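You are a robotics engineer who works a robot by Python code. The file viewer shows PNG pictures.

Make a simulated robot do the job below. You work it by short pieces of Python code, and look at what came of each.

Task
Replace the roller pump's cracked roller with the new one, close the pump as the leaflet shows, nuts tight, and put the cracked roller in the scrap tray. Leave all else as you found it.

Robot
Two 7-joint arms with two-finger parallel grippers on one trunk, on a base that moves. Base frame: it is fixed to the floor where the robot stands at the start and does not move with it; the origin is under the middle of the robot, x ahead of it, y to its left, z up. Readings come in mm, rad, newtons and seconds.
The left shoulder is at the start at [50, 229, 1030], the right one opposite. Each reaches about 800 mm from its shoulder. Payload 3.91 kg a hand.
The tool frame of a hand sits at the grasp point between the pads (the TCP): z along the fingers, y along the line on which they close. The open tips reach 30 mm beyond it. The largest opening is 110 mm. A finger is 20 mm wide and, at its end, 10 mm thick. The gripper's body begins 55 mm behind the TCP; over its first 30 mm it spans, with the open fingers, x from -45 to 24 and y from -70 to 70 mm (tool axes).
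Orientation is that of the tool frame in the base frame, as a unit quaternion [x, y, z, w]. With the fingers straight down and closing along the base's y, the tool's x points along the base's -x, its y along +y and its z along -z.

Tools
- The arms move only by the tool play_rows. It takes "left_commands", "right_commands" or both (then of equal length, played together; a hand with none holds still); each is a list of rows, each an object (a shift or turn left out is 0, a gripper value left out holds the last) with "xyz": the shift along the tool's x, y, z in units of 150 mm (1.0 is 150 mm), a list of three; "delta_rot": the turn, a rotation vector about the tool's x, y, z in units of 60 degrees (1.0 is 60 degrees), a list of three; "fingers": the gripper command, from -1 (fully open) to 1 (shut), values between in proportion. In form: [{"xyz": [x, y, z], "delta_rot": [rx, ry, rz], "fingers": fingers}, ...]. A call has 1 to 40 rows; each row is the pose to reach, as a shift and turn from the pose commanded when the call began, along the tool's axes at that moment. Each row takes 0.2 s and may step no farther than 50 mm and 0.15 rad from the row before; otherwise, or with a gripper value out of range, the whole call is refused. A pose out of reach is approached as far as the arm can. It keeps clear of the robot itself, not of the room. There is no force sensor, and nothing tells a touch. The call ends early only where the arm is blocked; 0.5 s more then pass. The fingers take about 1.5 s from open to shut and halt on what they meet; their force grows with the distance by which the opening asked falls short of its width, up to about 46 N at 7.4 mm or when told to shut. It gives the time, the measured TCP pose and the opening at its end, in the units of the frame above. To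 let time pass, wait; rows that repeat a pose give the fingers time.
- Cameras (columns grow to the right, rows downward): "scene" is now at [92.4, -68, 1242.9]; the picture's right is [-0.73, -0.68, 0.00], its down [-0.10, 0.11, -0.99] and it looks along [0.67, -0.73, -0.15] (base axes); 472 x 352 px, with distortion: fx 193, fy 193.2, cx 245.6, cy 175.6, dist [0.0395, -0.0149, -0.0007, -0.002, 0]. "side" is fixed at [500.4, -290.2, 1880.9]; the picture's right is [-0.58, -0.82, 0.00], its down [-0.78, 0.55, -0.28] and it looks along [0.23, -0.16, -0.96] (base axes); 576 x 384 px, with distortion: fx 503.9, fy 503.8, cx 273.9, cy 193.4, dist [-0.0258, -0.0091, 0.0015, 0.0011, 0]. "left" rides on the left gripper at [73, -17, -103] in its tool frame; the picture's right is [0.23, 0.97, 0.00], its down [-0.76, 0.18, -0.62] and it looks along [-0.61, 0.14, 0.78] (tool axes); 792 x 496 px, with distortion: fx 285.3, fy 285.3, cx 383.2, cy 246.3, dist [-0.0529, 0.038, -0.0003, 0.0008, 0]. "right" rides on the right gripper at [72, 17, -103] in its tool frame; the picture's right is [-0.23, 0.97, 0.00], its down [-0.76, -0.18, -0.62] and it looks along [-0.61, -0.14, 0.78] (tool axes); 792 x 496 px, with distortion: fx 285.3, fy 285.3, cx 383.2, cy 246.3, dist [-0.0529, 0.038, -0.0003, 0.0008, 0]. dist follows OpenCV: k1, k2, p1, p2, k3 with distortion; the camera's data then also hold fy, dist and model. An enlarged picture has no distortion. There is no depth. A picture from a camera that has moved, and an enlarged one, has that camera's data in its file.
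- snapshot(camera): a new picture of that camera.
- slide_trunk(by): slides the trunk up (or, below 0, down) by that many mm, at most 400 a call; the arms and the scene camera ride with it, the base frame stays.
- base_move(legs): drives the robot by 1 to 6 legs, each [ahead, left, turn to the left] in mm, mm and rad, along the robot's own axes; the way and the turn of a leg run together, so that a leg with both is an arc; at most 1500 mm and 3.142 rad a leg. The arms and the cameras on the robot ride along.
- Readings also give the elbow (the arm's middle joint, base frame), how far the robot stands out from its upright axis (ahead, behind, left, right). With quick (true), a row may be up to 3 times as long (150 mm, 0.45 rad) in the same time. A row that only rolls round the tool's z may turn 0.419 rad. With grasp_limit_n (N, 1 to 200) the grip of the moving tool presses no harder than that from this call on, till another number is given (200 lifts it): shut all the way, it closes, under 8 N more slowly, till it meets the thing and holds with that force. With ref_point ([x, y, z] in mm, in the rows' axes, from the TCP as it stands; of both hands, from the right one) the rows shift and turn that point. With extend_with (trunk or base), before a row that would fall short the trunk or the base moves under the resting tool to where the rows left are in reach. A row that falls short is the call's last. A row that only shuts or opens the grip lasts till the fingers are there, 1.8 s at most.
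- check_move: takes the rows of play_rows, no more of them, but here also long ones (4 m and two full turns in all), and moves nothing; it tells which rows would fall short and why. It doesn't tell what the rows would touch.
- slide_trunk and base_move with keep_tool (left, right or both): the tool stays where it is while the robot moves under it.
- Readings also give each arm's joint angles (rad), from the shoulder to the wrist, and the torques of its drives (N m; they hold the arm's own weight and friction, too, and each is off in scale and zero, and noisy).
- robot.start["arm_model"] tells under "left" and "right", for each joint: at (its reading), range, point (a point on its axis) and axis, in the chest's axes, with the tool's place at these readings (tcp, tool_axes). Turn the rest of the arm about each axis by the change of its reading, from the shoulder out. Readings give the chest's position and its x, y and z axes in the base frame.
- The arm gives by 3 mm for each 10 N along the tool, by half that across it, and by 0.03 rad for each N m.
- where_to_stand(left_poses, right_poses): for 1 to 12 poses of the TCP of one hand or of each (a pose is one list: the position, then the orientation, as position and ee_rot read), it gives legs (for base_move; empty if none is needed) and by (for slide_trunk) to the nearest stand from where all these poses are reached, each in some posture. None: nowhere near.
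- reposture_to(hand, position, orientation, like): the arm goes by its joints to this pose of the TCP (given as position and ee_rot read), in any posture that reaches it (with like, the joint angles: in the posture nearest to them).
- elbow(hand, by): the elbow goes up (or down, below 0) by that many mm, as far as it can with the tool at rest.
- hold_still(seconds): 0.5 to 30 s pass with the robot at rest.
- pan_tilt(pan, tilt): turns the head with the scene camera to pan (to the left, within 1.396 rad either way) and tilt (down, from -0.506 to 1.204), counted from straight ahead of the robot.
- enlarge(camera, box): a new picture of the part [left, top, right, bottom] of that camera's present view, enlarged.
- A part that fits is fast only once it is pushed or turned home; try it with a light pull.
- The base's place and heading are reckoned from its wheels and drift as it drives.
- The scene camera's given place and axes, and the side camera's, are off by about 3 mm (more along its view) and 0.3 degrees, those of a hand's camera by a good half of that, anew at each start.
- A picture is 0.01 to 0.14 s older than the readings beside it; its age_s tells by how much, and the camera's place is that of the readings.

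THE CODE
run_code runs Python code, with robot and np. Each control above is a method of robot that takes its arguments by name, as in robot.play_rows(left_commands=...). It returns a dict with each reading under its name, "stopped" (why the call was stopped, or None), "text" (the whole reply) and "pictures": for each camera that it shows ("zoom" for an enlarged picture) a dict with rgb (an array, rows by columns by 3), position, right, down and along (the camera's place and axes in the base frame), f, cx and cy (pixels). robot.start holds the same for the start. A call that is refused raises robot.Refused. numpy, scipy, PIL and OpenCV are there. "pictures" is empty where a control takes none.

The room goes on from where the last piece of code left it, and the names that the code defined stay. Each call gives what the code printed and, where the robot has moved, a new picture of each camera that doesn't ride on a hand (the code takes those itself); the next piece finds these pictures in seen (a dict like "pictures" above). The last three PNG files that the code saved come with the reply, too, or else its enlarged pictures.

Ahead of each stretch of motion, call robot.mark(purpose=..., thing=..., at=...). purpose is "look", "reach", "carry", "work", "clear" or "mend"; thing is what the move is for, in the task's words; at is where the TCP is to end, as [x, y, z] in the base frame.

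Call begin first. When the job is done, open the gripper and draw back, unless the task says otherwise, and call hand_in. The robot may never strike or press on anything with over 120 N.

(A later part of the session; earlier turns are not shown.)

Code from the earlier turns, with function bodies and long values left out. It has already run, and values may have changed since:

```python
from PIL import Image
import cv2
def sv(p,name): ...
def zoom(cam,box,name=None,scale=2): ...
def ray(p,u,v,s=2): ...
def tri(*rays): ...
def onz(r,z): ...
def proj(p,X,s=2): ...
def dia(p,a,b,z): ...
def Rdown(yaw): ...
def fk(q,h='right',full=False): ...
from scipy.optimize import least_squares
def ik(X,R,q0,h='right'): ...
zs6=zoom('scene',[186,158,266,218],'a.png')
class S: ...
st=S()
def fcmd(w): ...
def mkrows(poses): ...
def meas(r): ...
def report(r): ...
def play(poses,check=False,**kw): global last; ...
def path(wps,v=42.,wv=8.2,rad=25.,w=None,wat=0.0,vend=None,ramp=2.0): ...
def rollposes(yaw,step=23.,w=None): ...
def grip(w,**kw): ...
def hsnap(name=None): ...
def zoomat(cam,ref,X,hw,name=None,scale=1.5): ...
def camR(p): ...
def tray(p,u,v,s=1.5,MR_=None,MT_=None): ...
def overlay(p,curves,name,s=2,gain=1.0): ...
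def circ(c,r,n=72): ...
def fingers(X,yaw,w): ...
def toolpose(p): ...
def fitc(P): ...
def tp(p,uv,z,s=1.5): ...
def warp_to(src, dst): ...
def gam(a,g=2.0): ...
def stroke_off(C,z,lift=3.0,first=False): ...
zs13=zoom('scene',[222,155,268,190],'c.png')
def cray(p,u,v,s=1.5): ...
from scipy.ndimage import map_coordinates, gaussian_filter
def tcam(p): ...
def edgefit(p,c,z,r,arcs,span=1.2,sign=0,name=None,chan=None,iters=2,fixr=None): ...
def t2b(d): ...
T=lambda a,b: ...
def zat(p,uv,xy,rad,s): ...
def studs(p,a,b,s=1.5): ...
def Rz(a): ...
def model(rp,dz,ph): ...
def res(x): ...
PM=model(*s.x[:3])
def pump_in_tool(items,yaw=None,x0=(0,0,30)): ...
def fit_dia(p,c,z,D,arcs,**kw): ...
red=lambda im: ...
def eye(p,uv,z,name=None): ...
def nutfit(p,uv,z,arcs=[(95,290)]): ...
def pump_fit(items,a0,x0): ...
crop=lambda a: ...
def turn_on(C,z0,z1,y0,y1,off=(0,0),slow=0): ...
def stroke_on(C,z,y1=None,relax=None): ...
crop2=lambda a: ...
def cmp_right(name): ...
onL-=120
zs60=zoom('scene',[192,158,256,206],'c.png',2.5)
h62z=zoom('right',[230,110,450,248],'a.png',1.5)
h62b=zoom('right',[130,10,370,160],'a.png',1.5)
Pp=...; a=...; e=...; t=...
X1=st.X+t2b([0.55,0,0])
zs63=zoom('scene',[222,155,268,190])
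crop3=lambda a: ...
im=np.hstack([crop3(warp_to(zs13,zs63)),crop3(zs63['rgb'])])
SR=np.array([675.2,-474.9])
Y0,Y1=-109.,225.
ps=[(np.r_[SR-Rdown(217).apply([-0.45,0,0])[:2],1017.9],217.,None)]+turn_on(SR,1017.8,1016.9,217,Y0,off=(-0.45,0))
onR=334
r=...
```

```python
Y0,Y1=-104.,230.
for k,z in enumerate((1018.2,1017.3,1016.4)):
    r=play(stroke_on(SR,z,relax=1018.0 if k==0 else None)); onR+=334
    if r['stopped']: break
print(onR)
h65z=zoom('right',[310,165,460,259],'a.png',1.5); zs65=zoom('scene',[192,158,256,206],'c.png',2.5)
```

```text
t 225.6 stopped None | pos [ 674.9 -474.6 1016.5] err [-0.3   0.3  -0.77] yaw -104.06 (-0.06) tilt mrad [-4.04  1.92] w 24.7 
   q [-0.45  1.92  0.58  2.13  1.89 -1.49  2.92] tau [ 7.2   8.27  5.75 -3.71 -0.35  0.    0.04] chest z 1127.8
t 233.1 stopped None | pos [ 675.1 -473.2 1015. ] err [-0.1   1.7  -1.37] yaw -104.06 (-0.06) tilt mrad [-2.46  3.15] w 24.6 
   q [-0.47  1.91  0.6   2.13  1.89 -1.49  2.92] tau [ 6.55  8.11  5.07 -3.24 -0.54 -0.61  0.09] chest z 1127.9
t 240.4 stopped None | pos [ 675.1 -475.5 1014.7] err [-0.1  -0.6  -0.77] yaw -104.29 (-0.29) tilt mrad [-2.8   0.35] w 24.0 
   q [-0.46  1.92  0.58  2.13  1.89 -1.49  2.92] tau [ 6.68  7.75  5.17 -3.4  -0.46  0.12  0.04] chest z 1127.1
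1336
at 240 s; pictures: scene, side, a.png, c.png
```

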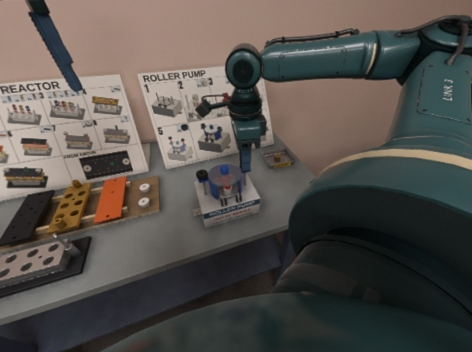

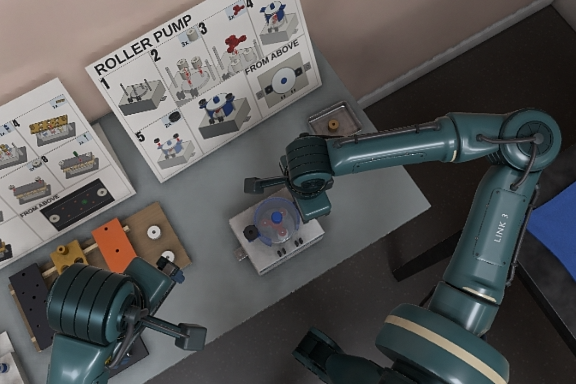

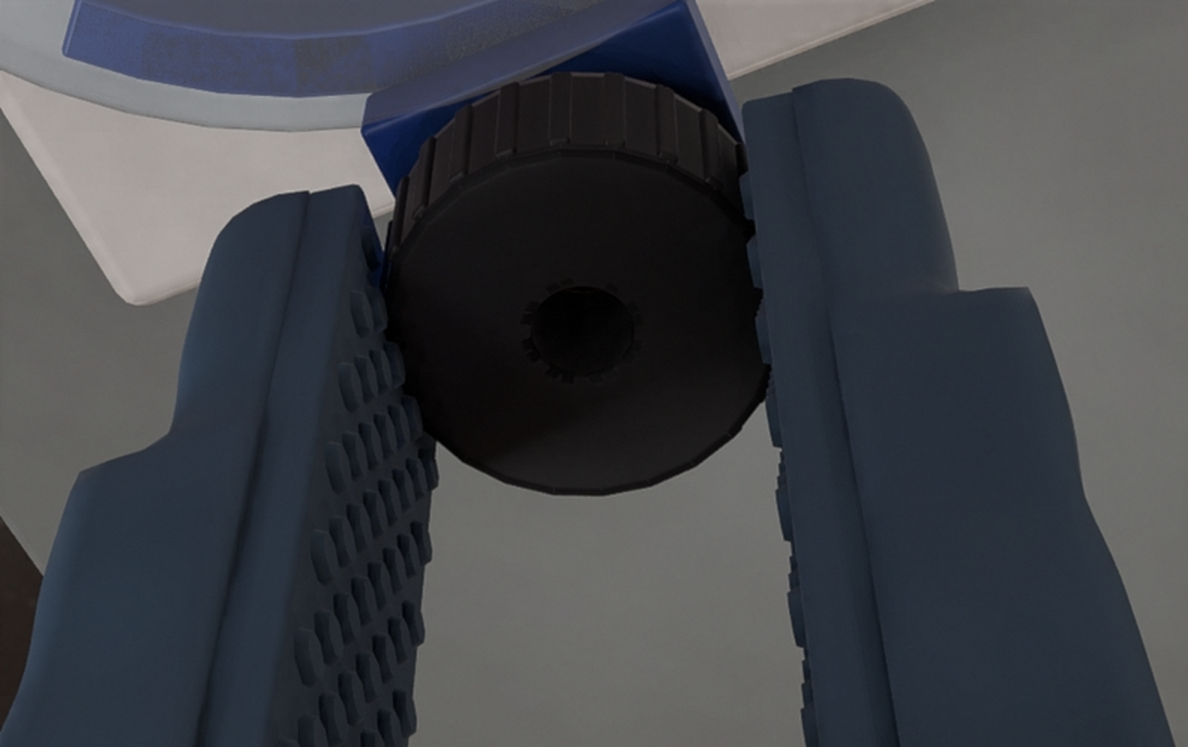

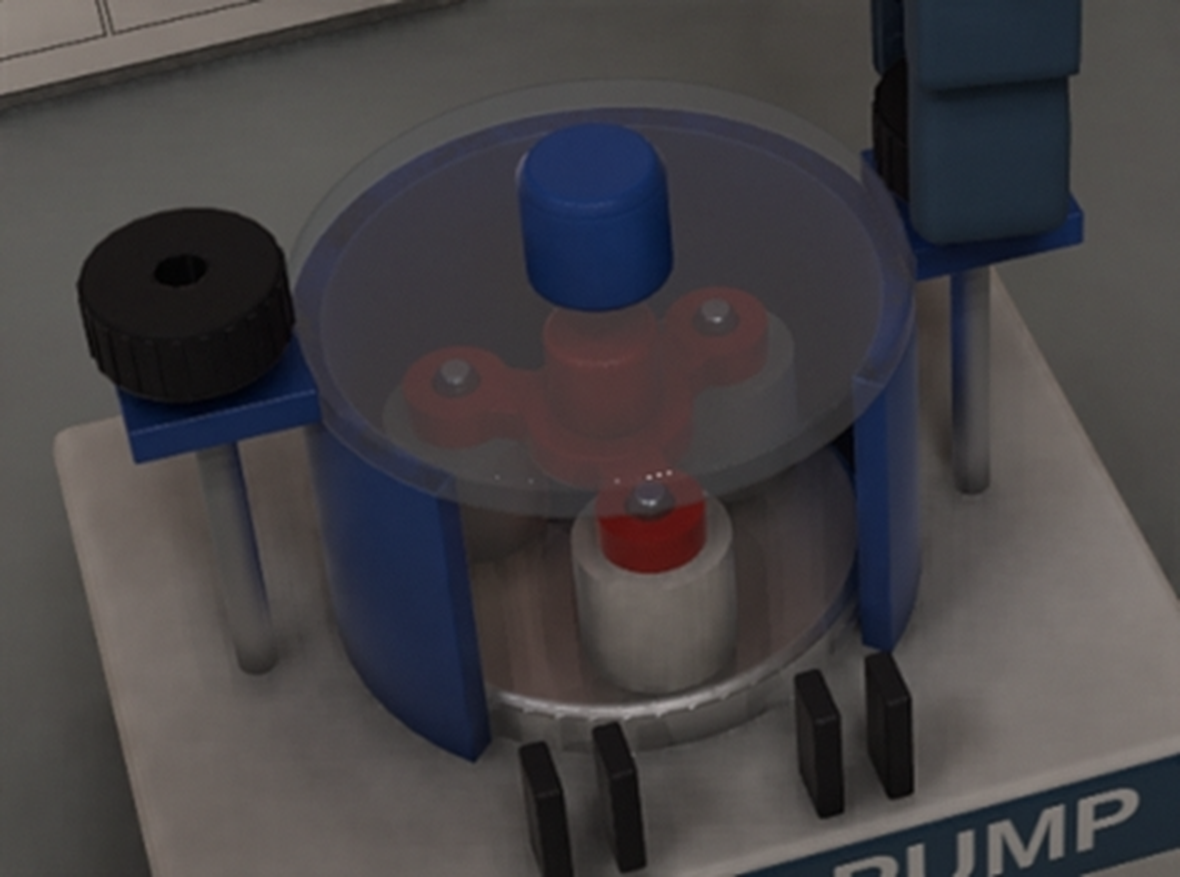

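```python
r=play(stroke_on(SR,1015.6,y1=140)); onR+=90
h66z=zoom('right',[310,165,460,259],'a.png',1.5)
while not r['stopped'] and abs(r['right_joint torques'][6])<0.25 and st.yaw>0:
    r=play([(st.X-[0,0,0.06],st.yaw-23.5,None)]); onR+=23.5
print(onR)
h67z=zoom('right',[310,165,460,259],'b.png',1.5); zs67=zoom('scene',[192,158,256,206],'c.png',2.5)
```

```text
t 245.7 stopped None | pos [ 676.1 -475.7 1015.6] err [ 0.9  -0.8   0.25] yaw 139.87 (-0.13) tilt mrad [1.37 3.76] w 24.4 
   q [-0.66  1.84  0.83  2.14  1.83 -1.58 -1.31] tau [ 6.64  6.84  5.55 -2.05  0.06  0.54  0.14] chest z 1128.7
t 246.2 stopped None | pos [ 675.6 -476.  1015.6] err [ 0.4  -1.1   0.31] yaw 116.66 (0.16) tilt mrad [ 4.45 -0.4 ] w 24.4 
   q [-0.63  1.85  0.79  2.14  1.83 -1.57 -0.9 ] tau [ 6.43  7.59  5.63 -2.41  0.1   0.69  0.16] chest z 1128.7
t 246.8 stopped None | pos [ 675.1 -476.4 1014.8] err [-0.1  -1.5  -0.43] yaw 93.08 (0.08) tilt mrad [-2.75 -2.9 ] w 24.5 
   q [-0.63  1.85  0.79  2.13  1.84 -1.57 -0.5 ] tau [ 6.67  7.43  5.78 -2.96  0.21  1.06  0.2 ] chest z 1127.9
t 247.5 stopped None | pos [ 675.6 -474.9 1015.7] err [0.4  0.   0.53] yaw 69.64 (0.14) tilt mrad [-1.64 -1.14] w 23.6 
   q [-0.6   1.86  0.76  2.13  1.85 -1.56 -0.09] tau [ 6.41  7.57  5.52 -3.28 -0.22  0.46  0.21] chest z 1127.9
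t 248.4 stopped None | pos [ 675.8 -474.8 1015.6] err [0.6  0.1  0.49] yaw 45.90 (-0.10) tilt mrad [-1.84 -0.78] w 23.7 
   q [-0.58  1.87  0.74  2.13  1.86 -1.56  0.32] tau [ 6.62  7.17  5.41 -2.95 -0.39  0.14  0.18] chest z 1124.6
t 248.9 stopped None | pos [ 676.  -475.  1015.6] err [ 0.8  -0.1   0.55] yaw 22.96 (0.46) tilt mrad [-0.8   3.92] w 23.7 
   q [-0.55  1.88  0.7   2.13  1.86 -1.54  0.72] tau [ 6.53  7.18  5.27 -3.4  -0.27  0.    0.26] chest z 1124.6
1543.5
at 249 s; pictures: scene, side, a.png, b.png, c.png
```

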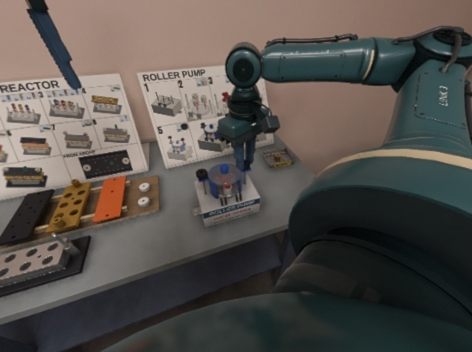

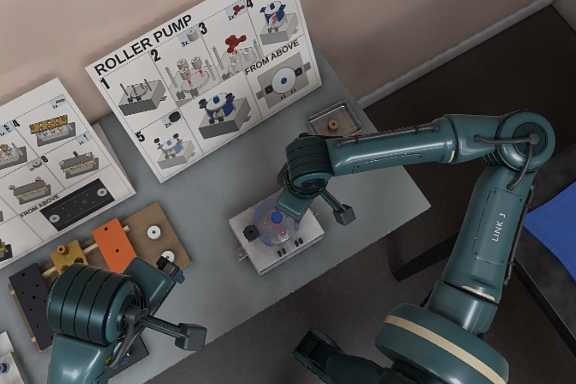

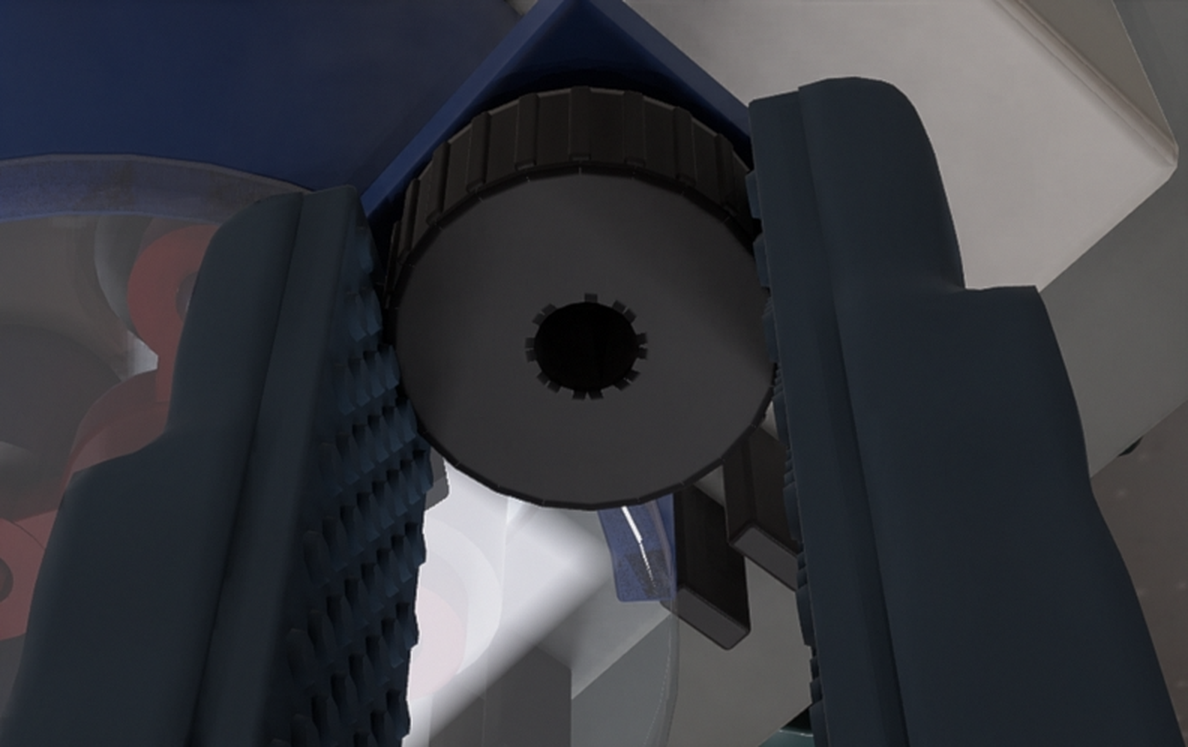

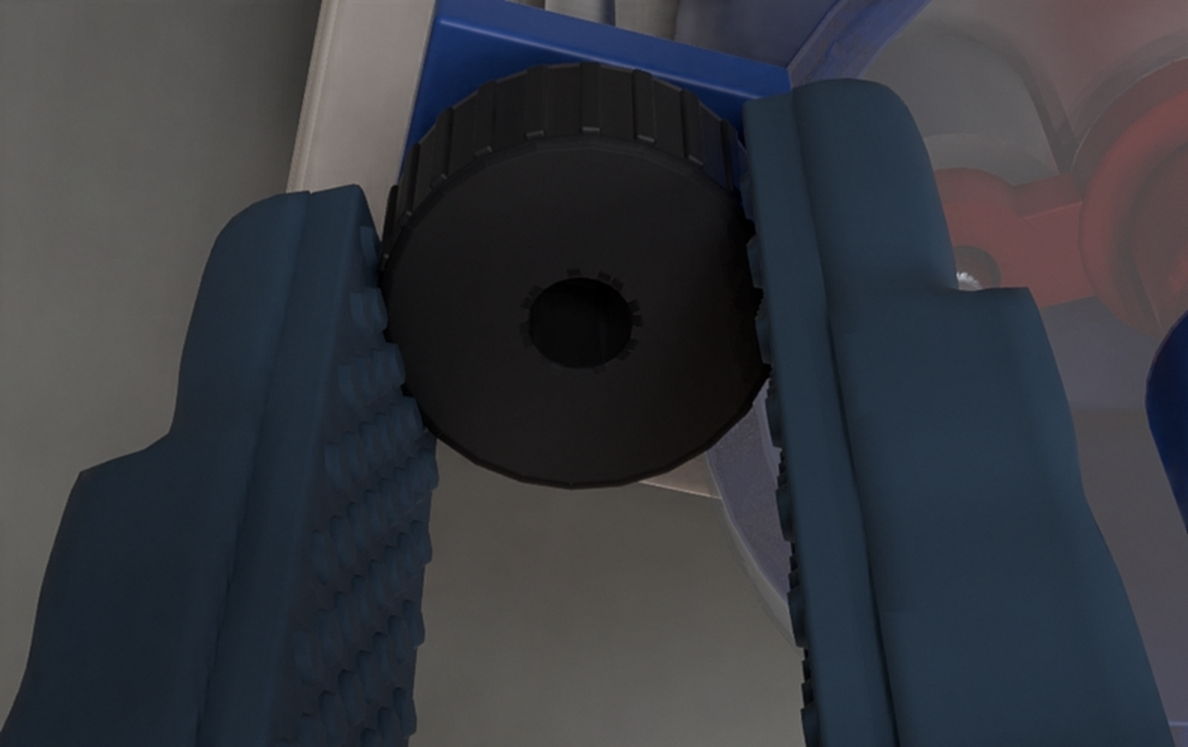

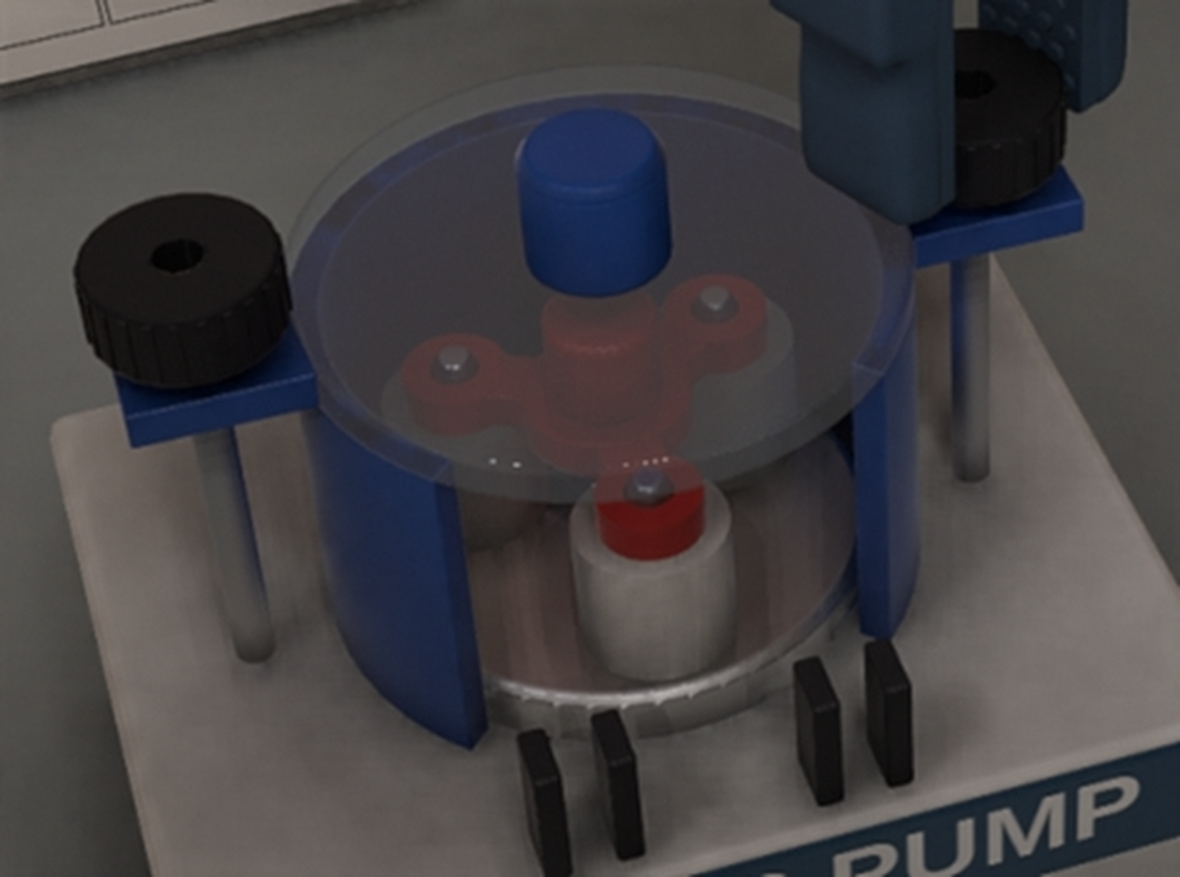

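```python
def shift_of(A,B,box):
    x0,y0,x1,y1=[int(v) for v in box]
    a=gaussian_filter(np.sqrt(A.astype(float).mean(2)),1.0); b=gaussian_filter(np.sqrt(B.astype(float).mean(2)),1.0)
    yy,xx=np.mgrid[y0:y1,x0:x1]; t=a[y0:y1,x0:x1]; t=(t-t.mean())/t.std()
    def f(s):
        v=map_coordinates(b,[yy+s[1],xx+s[0]],order=1); return ((v-v.mean())/v.std()-t).ravel()
    best=min(((np.sum(f((dx,dy))**2),dx,dy) for dx in range(-4,5) for dy in range(-14,15)))
    s=least_squares(f,[best[1]+.01,best[2]+.01],diff_step=None,x_scale=1); return s.x,float(np.sqrt(np.mean(s.fun**2)))
now=zoom('scene',[186,158,266,218],'a.png',2)
A=warp_to(zs6,now); B=now['rgb']
for nm,box in {'left nut':(55,60,135,112),'left stud base':(100,195,135,225),'deck corner L':(45,125,72,160),'pinL':(160,105,200,140),'right stud base':(330,140,360,168),'right nut back-right':(362,15,385,55),'clips':(195,205,335,290)}.items():
    print(nm,*shift_of(A,B,box))
print('px per mm of height', proj(now,(679,-365,997.6),1)-proj(now,(679,-365,998.6),1))
```

```text
left nut [-0.82 -5.7 ] 0.07569025989116651
left stud base [-0.86 -4.46] 0.1579348871437518
deck corner L [ 0.69 -4.93] 0.2859111269022414
pinL [-0.45 -4.25] 0.14011086743249024
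right stud base [ 0.02 -4.36] 0.08457619194062027
right nut back-right [  1.04 -13.98] 0.7706658278673569
clips [-0.07 -4.32] 0.3844272586964968
px per mm of height [0.39 1.94]
at 249 s; pictures: a.png
```

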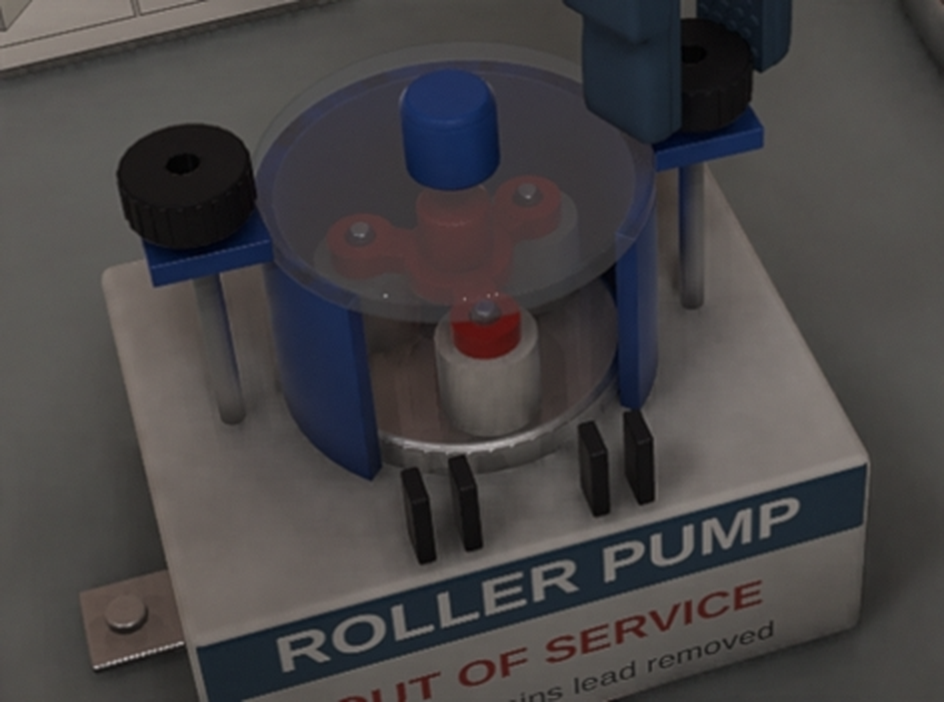

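```python
feat={'sLb':(679.4,-365.5,925),'sRb':(672,-472,925),'pL':(687.5,-401,959),'pR':(685,-438.5,959),'cBL':(738,-350,924)}
def height_change(ref,cur,Xn,hw=(16,12),use=('sLb','sRb','pL','pR','cBL')):
    # work in ref's pixel grid
    B=warp_to(cur,ref); A=ref['rgb']; rows=[];rhs=[]
    k=ref['f']/470.
    for n in use:
        X=np.array(feat[n]); u,v=proj(ref,X,1); w=7*k
        if u-w<3 or v-w<3 or u+w>469 or v+w>335: continue
        s,e=shift_of(A,B,(u-w,v-w,u+w,v+w)); g=proj(ref,X+[0,0,1],1)-proj(ref,X,1)
        rows.append(s[1]/g[1])
    dz=np.mean(rows)
    X=np.array(Xn); u,v=proj(ref,X,1)
    s,e=shift_of(A,B,(u-hw[0]*k,v-hw[1]*k,u+hw[0]*k,v+hw[1]*k*0.6)); g=proj(ref,X+[0,0,1],1)-proj(ref,X,1)
    return round(s[1]/g[1]-dz,2),np.round(rows,2),round(e,2)
for nm,z in (('1332 alone',zs60),('right 1336',zs65),('right 1543',zs67),('now',now)):
    print(nm,height_change(zs6,z,(679.4,-365.1,997.6),hw=(15,12)))
print('check: left nut untouched, zs6 vs later', )
```

```text
1332 alone (np.float64(0.39), array([1.43, 1.53, 1.45, 1.37, 1.91]), 0.05)
right 1336 (np.float64(0.38), array([ 0.13,  0.24, -0.04, -0.17,  0.4 ]), 0.05)
right 1543 (np.float64(0.48), array([2.48, 2.44, 2.3 , 2.33, 2.9 ]), 0.05)
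now (np.float64(0.33), array([2.82, 2.8 , 2.48, 2.4 , 2.72]), 0.05)
check: left nut untouched, zs6 vs later
at 249 s; pictures: none, as the robot has not moved
```

```python
r=play([(st.X-[0,0,0.05],st.yaw-16,None),(st.X-[0,0,0.1],st.yaw-32,None)]); onR+=32
h68z=zoom('right',[310,165,460,259],'b.png',1.5); zs68=zoom('scene',[192,158,256,206],'c.png',2.5)
```

```text
t 249.8 stopped None | pos [ 675.9 -475.1 1015. ] err [ 0.7  -0.2   0.05] yaw -9.18 (0.32) tilt mrad [-3.99  0.32] w 23.7 
   q [-0.54  1.89  0.69  2.13  1.87 -1.53  1.28] tau [ 6.69  7.47  5.64 -3.12  0.19  0.73  0.31] chest z 1127.0
at 250 s; pictures: scene, side, b.png, c.png
```

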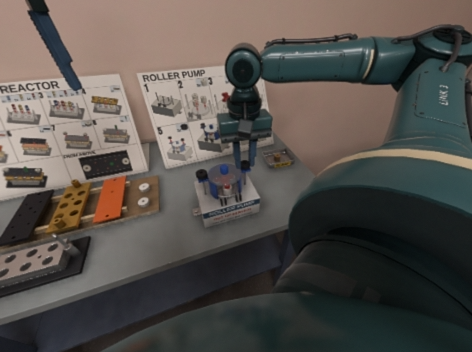

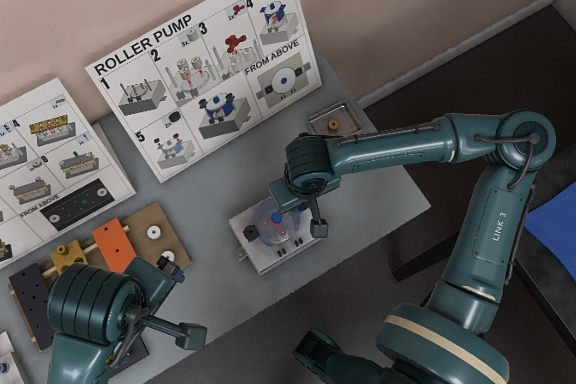

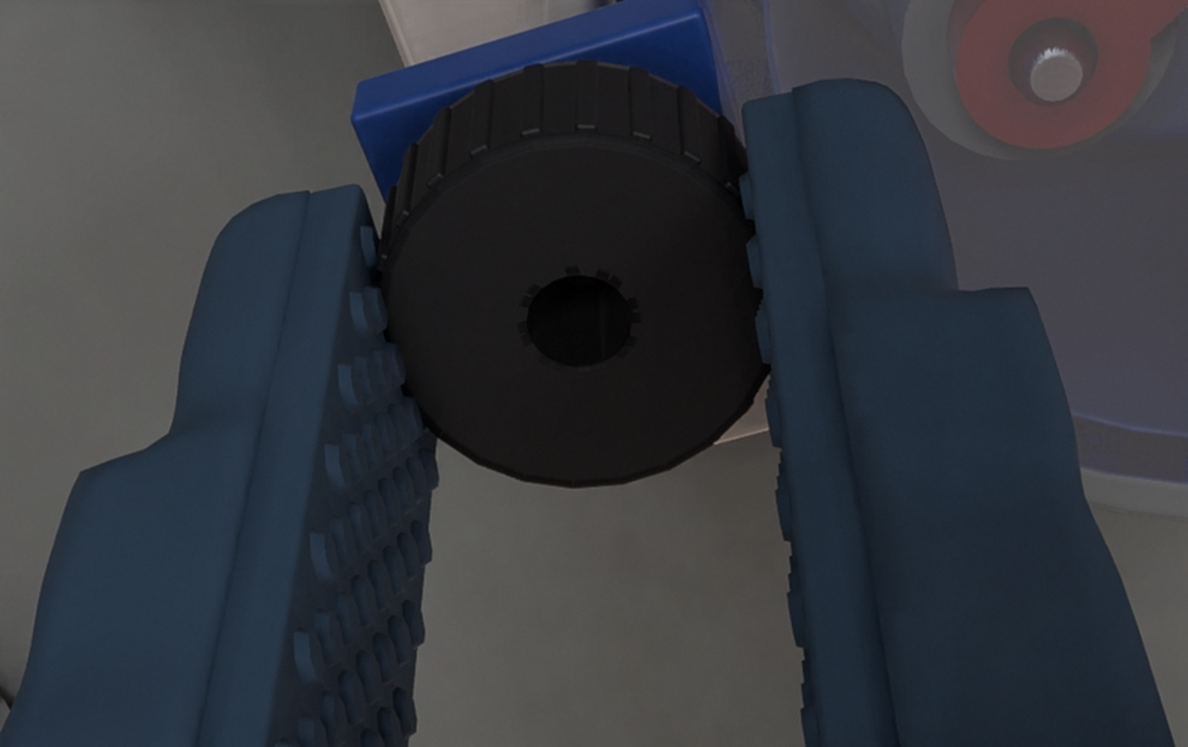

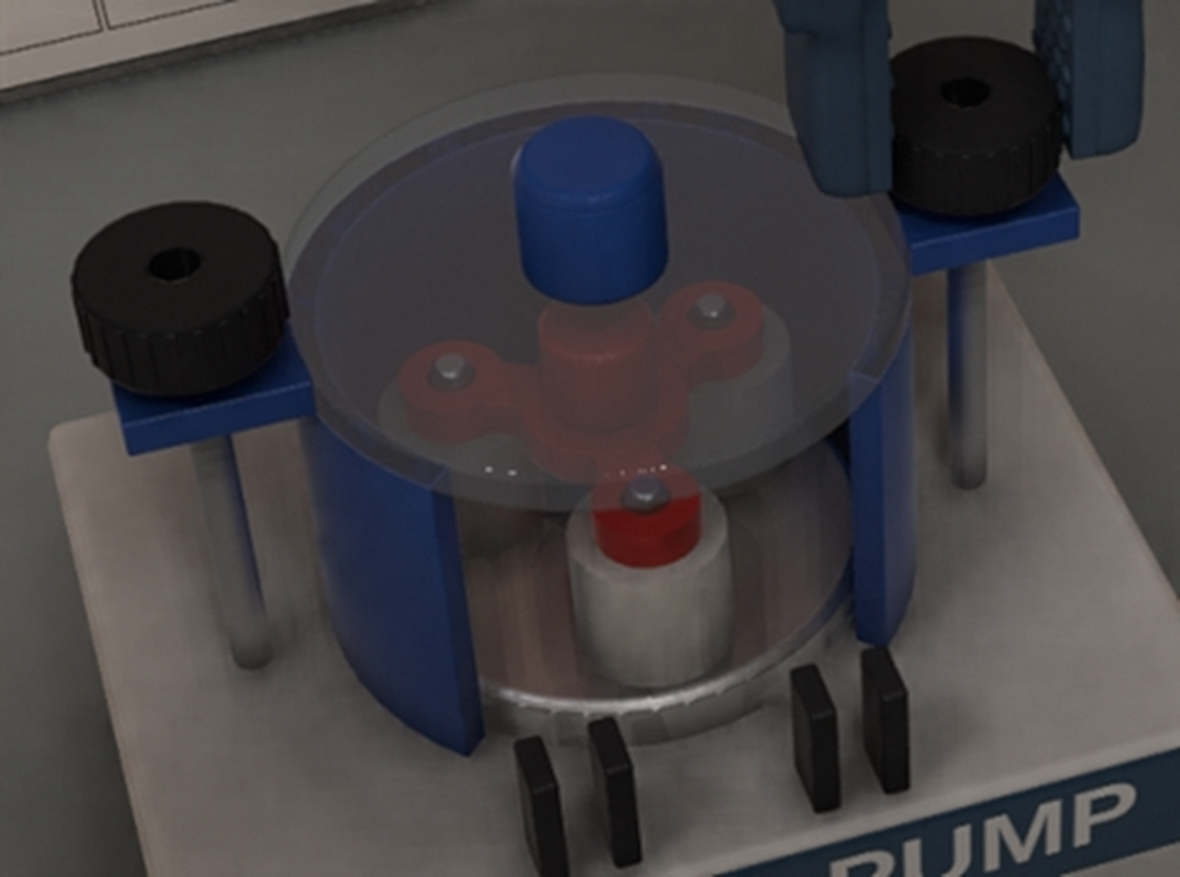

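```python
robot.mark(purpose='clear',thing='right nut',at=[675.2,-474.9,1040])
r=grip(35)
robot.mark(purpose='reach',thing='left nut',at=[682.7,-367.0,1015.8])
ps=path([(SR[0],SR[1],1044,22,18),(682.7,-367.0,1044,146),(682.7,-367.0,1015.8,178,10)],rad=14,wv=8.5)
print(len(ps)); r=play(ps)
h69z=zoom('right',[310,165,460,259],'b.png',1.5); zs69=zoom('scene',[192,158,256,206],'c.png',2.5)
print('right nut height change',height_change(zs6,zs69,(671.9,-471.6,997.6),hw=(15,10),use=('sRb','pR','sLb')))
```

```text
t 250.4 stopped None | pos [ 676.2 -474.7 1015. ] err [1.   0.2  0.05] yaw -9.40 (0.10) tilt mrad [-1.83  2.16] w 34.8 
   q [-0.54  1.89  0.69  2.13  1.87 -1.53  1.28] tau [ 5.6   7.86  5.34 -2.37  0.12 -0.02  0.03] chest z 1127.0
25
t 255.9 stopped None | pos [ 683.4 -367.4 1015.3] err [ 0.7 -0.4 -0.5] yaw 177.94 (-0.06) tilt mrad [ 1.96 -2.04] w 34.8 
   q [-0.85  2.24  0.95  2.02  1.95 -1.39 -1.78] tau [ 9.18  4.27  5.53 -2.72  0.12 -0.03  0.04] chest z 1127.5
right nut height change (np.float64(0.0), array([ 0.3 , -0.09,  0.07]), 0.04)
at 256 s; pictures: scene, side, b.png, c.png
```

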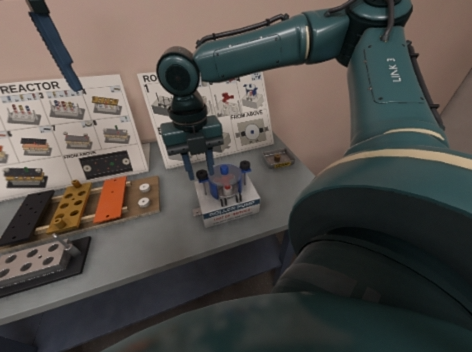

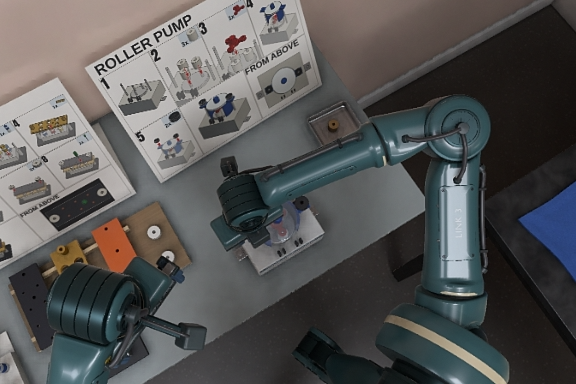

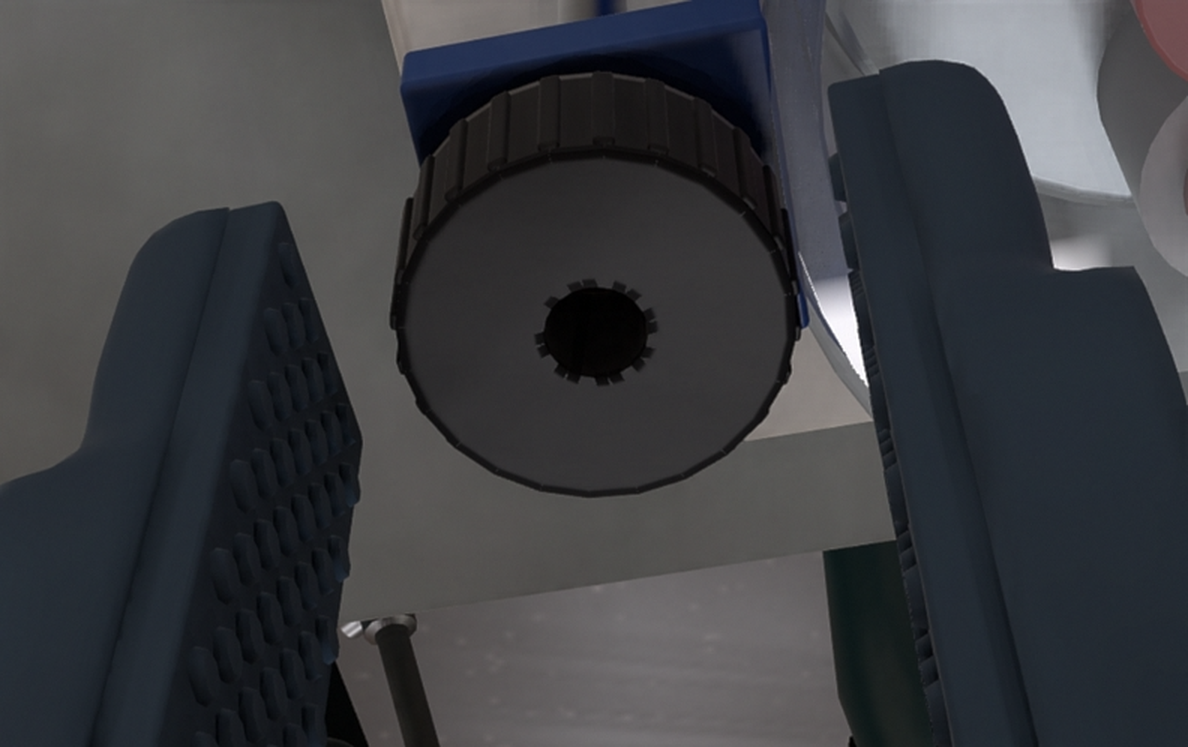

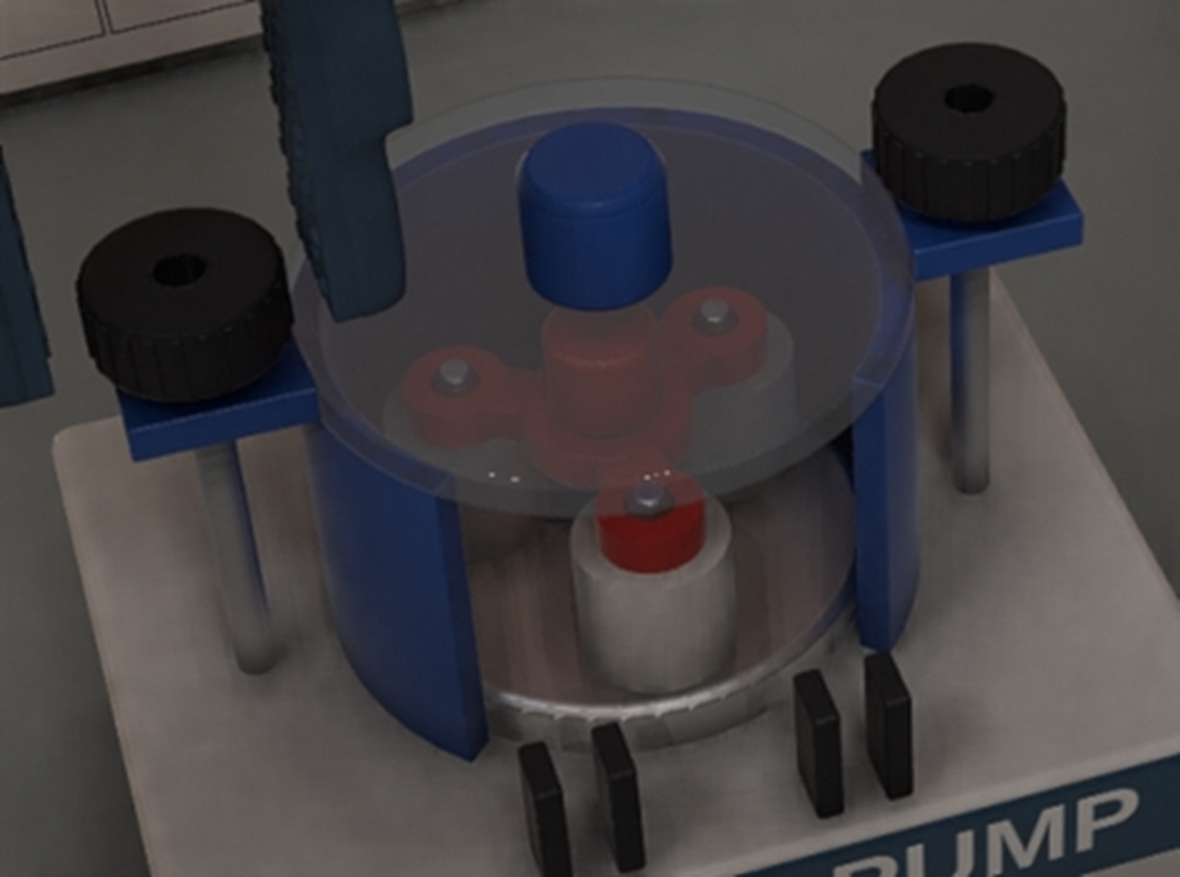

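```python
X=tp(h69z,(596,333),21.3); print(X)
G=st.X+t2b([X[0],X[1]*0.8,0]); print(G); SL=G[:2].copy()
X0=st.X.copy()
r=play([((X0+G)/2,201.,None),(G,224.,None),(G,224.,0)])
h70z=zoom('right',[310,165,460,259],'a.png',1.5)
robot.mark(purpose='work',thing='left nut',at=[float(G[0]),float(G[1]),1015.3])
r=play(turn_on(SL,1015.8,1015.5,224,84)); onL+=140
while not r['stopped'] and abs(r['right_joint torques'][6])<0.45 and st.yaw>-50:
    r=play([(st.X-[0,0,0.02],st.yaw-22,None),(st.X-[0,0,0.05],st.yaw-44,None)]); onL+=44
print(onL)
h71z=zoom('right',[310,165,460,259],'b.png',1.5); zs71=zoom('scene',[192,158,256,206],'c.png',2.5)
```

```text
[ 0.17  0.9  21.3 ]
[ 682.84 -367.73 1015.8 ]
t 257.2 stopped None | pos [ 683.5 -367.7 1014.2] err [ 0.66  0.03 -1.6 ] yaw 223.94 (-0.06) tilt mrad [0. 0.] w 23.9 
   q [-0.89  2.21  1.01  2.02  1.93 -1.42 -2.58] tau [ 8.77  3.99  5.21 -3.44 -0.31 -0.26  0.07] chest z 1127.5
t 258.9 stopped None | pos [ 681.8 -368.  1016.1] err [-1.04 -0.27  0.6 ] yaw 84.09 (0.09) tilt mrad [-4.31 -1.19] w 23.9 
   q [-0.69  2.32  0.74  2.02  2.05 -1.26 -0.21] tau [ 9.17  4.37  5.07 -5.09 -0.24  0.33  0.25] chest z 1127.2
t 259.7 stopped None | pos [ 681.6 -367.9 1016.1] err [-1.24 -0.17  0.65] yaw 40.50 (0.50) tilt mrad [-4.94 -3.95] w 23.9 
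   q [-0.62  2.38  0.65  2.02  2.11 -1.19  0.51] tau [ 9.25  4.13  3.82 -5.02 -0.39  0.01  0.36] chest z 1127.2
t 260.8 stopped None | pos [ 684.9 -368.8 1016.7] err [ 2.06 -1.07  1.3 ] yaw -3.44 (0.56) tilt mrad [0. 0.] w 23.9 
   q [-0.62  2.38  0.65  2.02  2.11 -1.19  1.28] tau [ 8.13  4.39  4.1  -4.25  0.36 -0.08  0.51] chest z 1126.8
1560.0
at 261 s; pictures: scene, side, a.png, b.png, c.png
```

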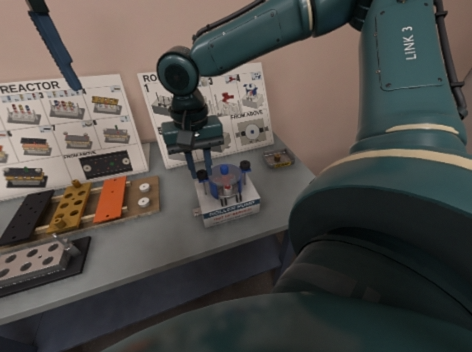

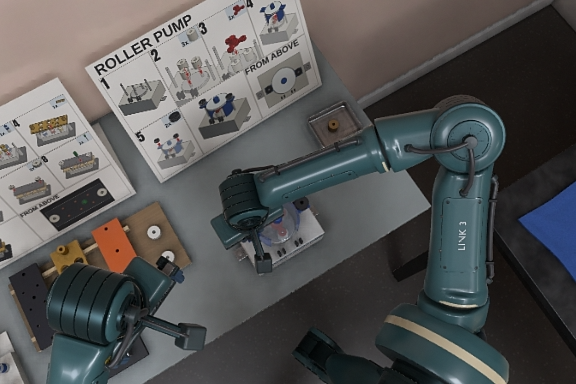

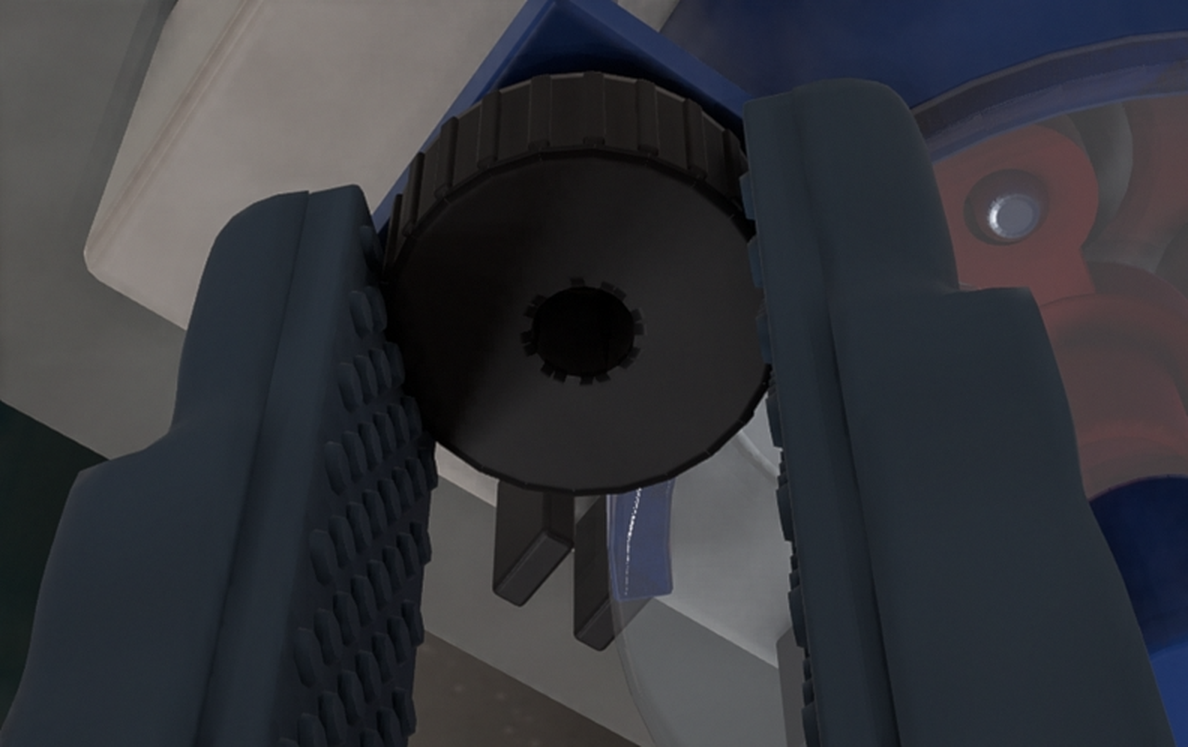

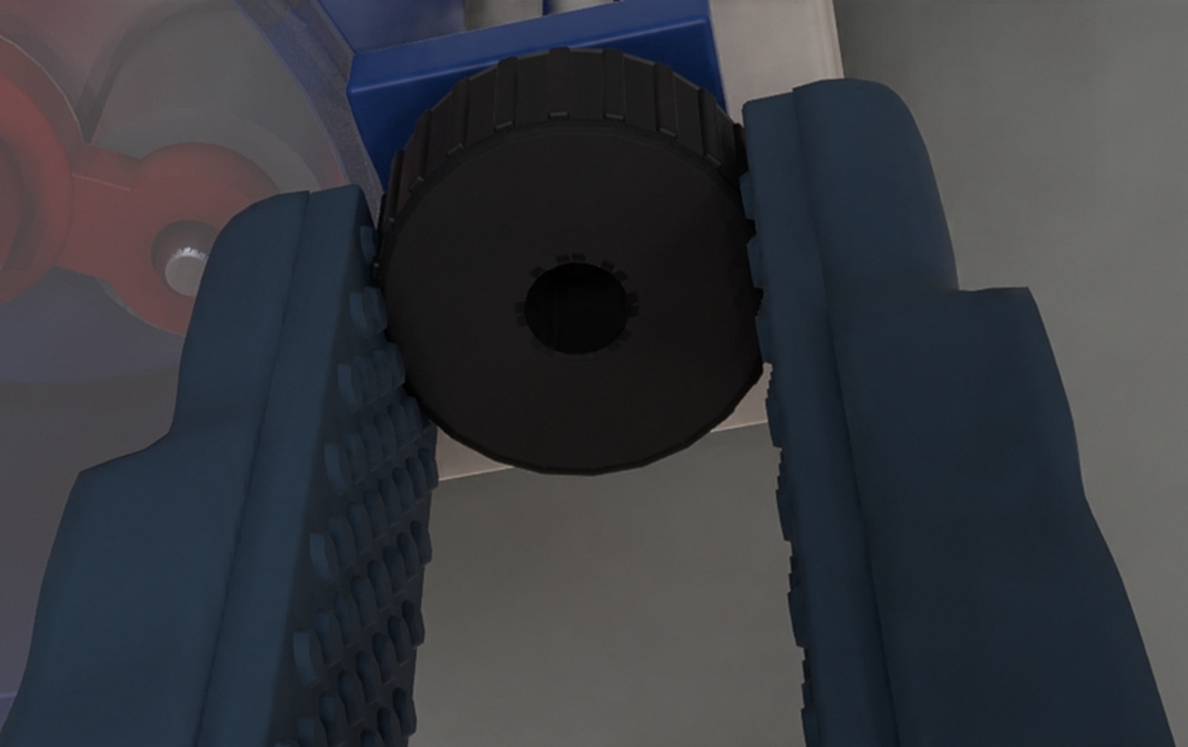

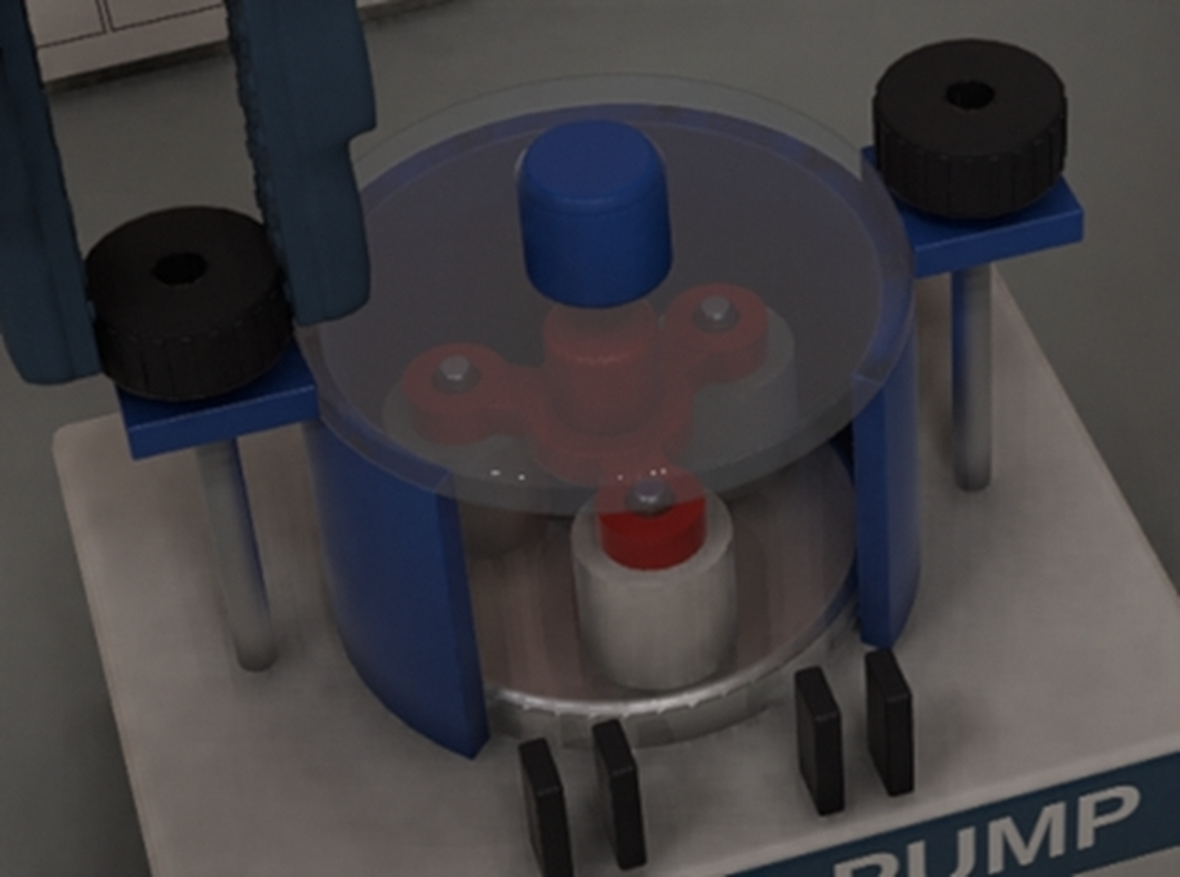

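```python
robot.mark(purpose='clear',thing='left nut',at=[float(SL[0]),float(SL[1]),1040])
r=grip(35)
robot.mark(purpose='reach',thing='right nut',at=[675.2,-474.7,1015.5])
ps=path([(SL[0],SL[1],1044,12,18),(675.2,-474.7,1044,64),(675.2,-474.7,1015.5,82.5,10)],rad=14,wv=8.5)
print(len(ps)); r=play(ps)
h72z=zoom('right',[310,165,460,259],'b.png',1.5); zs72=zoom('scene',[192,158,256,206],'c.png',2.5)
print('left nut height change',height_change(zs6,zs72,(679.4,-365.1,997.6),hw=(15,12),use=('sLb','pL','pR','sRb')))
```

```text
t 261.3 stopped None | pos [ 684.9 -369.  1016.6] err [ 2.06 -1.27  1.2 ] yaw -3.90 (0.10) tilt mrad [-1.93  2.07] w 34.7 
   q [-0.62  2.38  0.65  2.02  2.11 -1.19  1.28] tau [ 8.9   4.58  4.35 -3.67  0.22  0.04  0.03] chest z 1126.9
13
t 264.4 stopped None | pos [ 676.6 -475.2 1014.6] err [ 1.4 -0.5 -0.9] yaw 82.30 (-0.20) tilt mrad [-1.32  1.51] w 34.7 
   q [-0.51  1.9   0.65  2.13  1.87 -1.51 -0.33] tau [ 5.65  7.55  5.32 -2.1   0.15 -0.03 -0.06] chest z 1127.0
left nut height change (np.float64(0.12), array([0.54, 0.45, 0.35, 0.55]), 0.04)
at 264 s; pictures: scene, side, b.png, c.png
```

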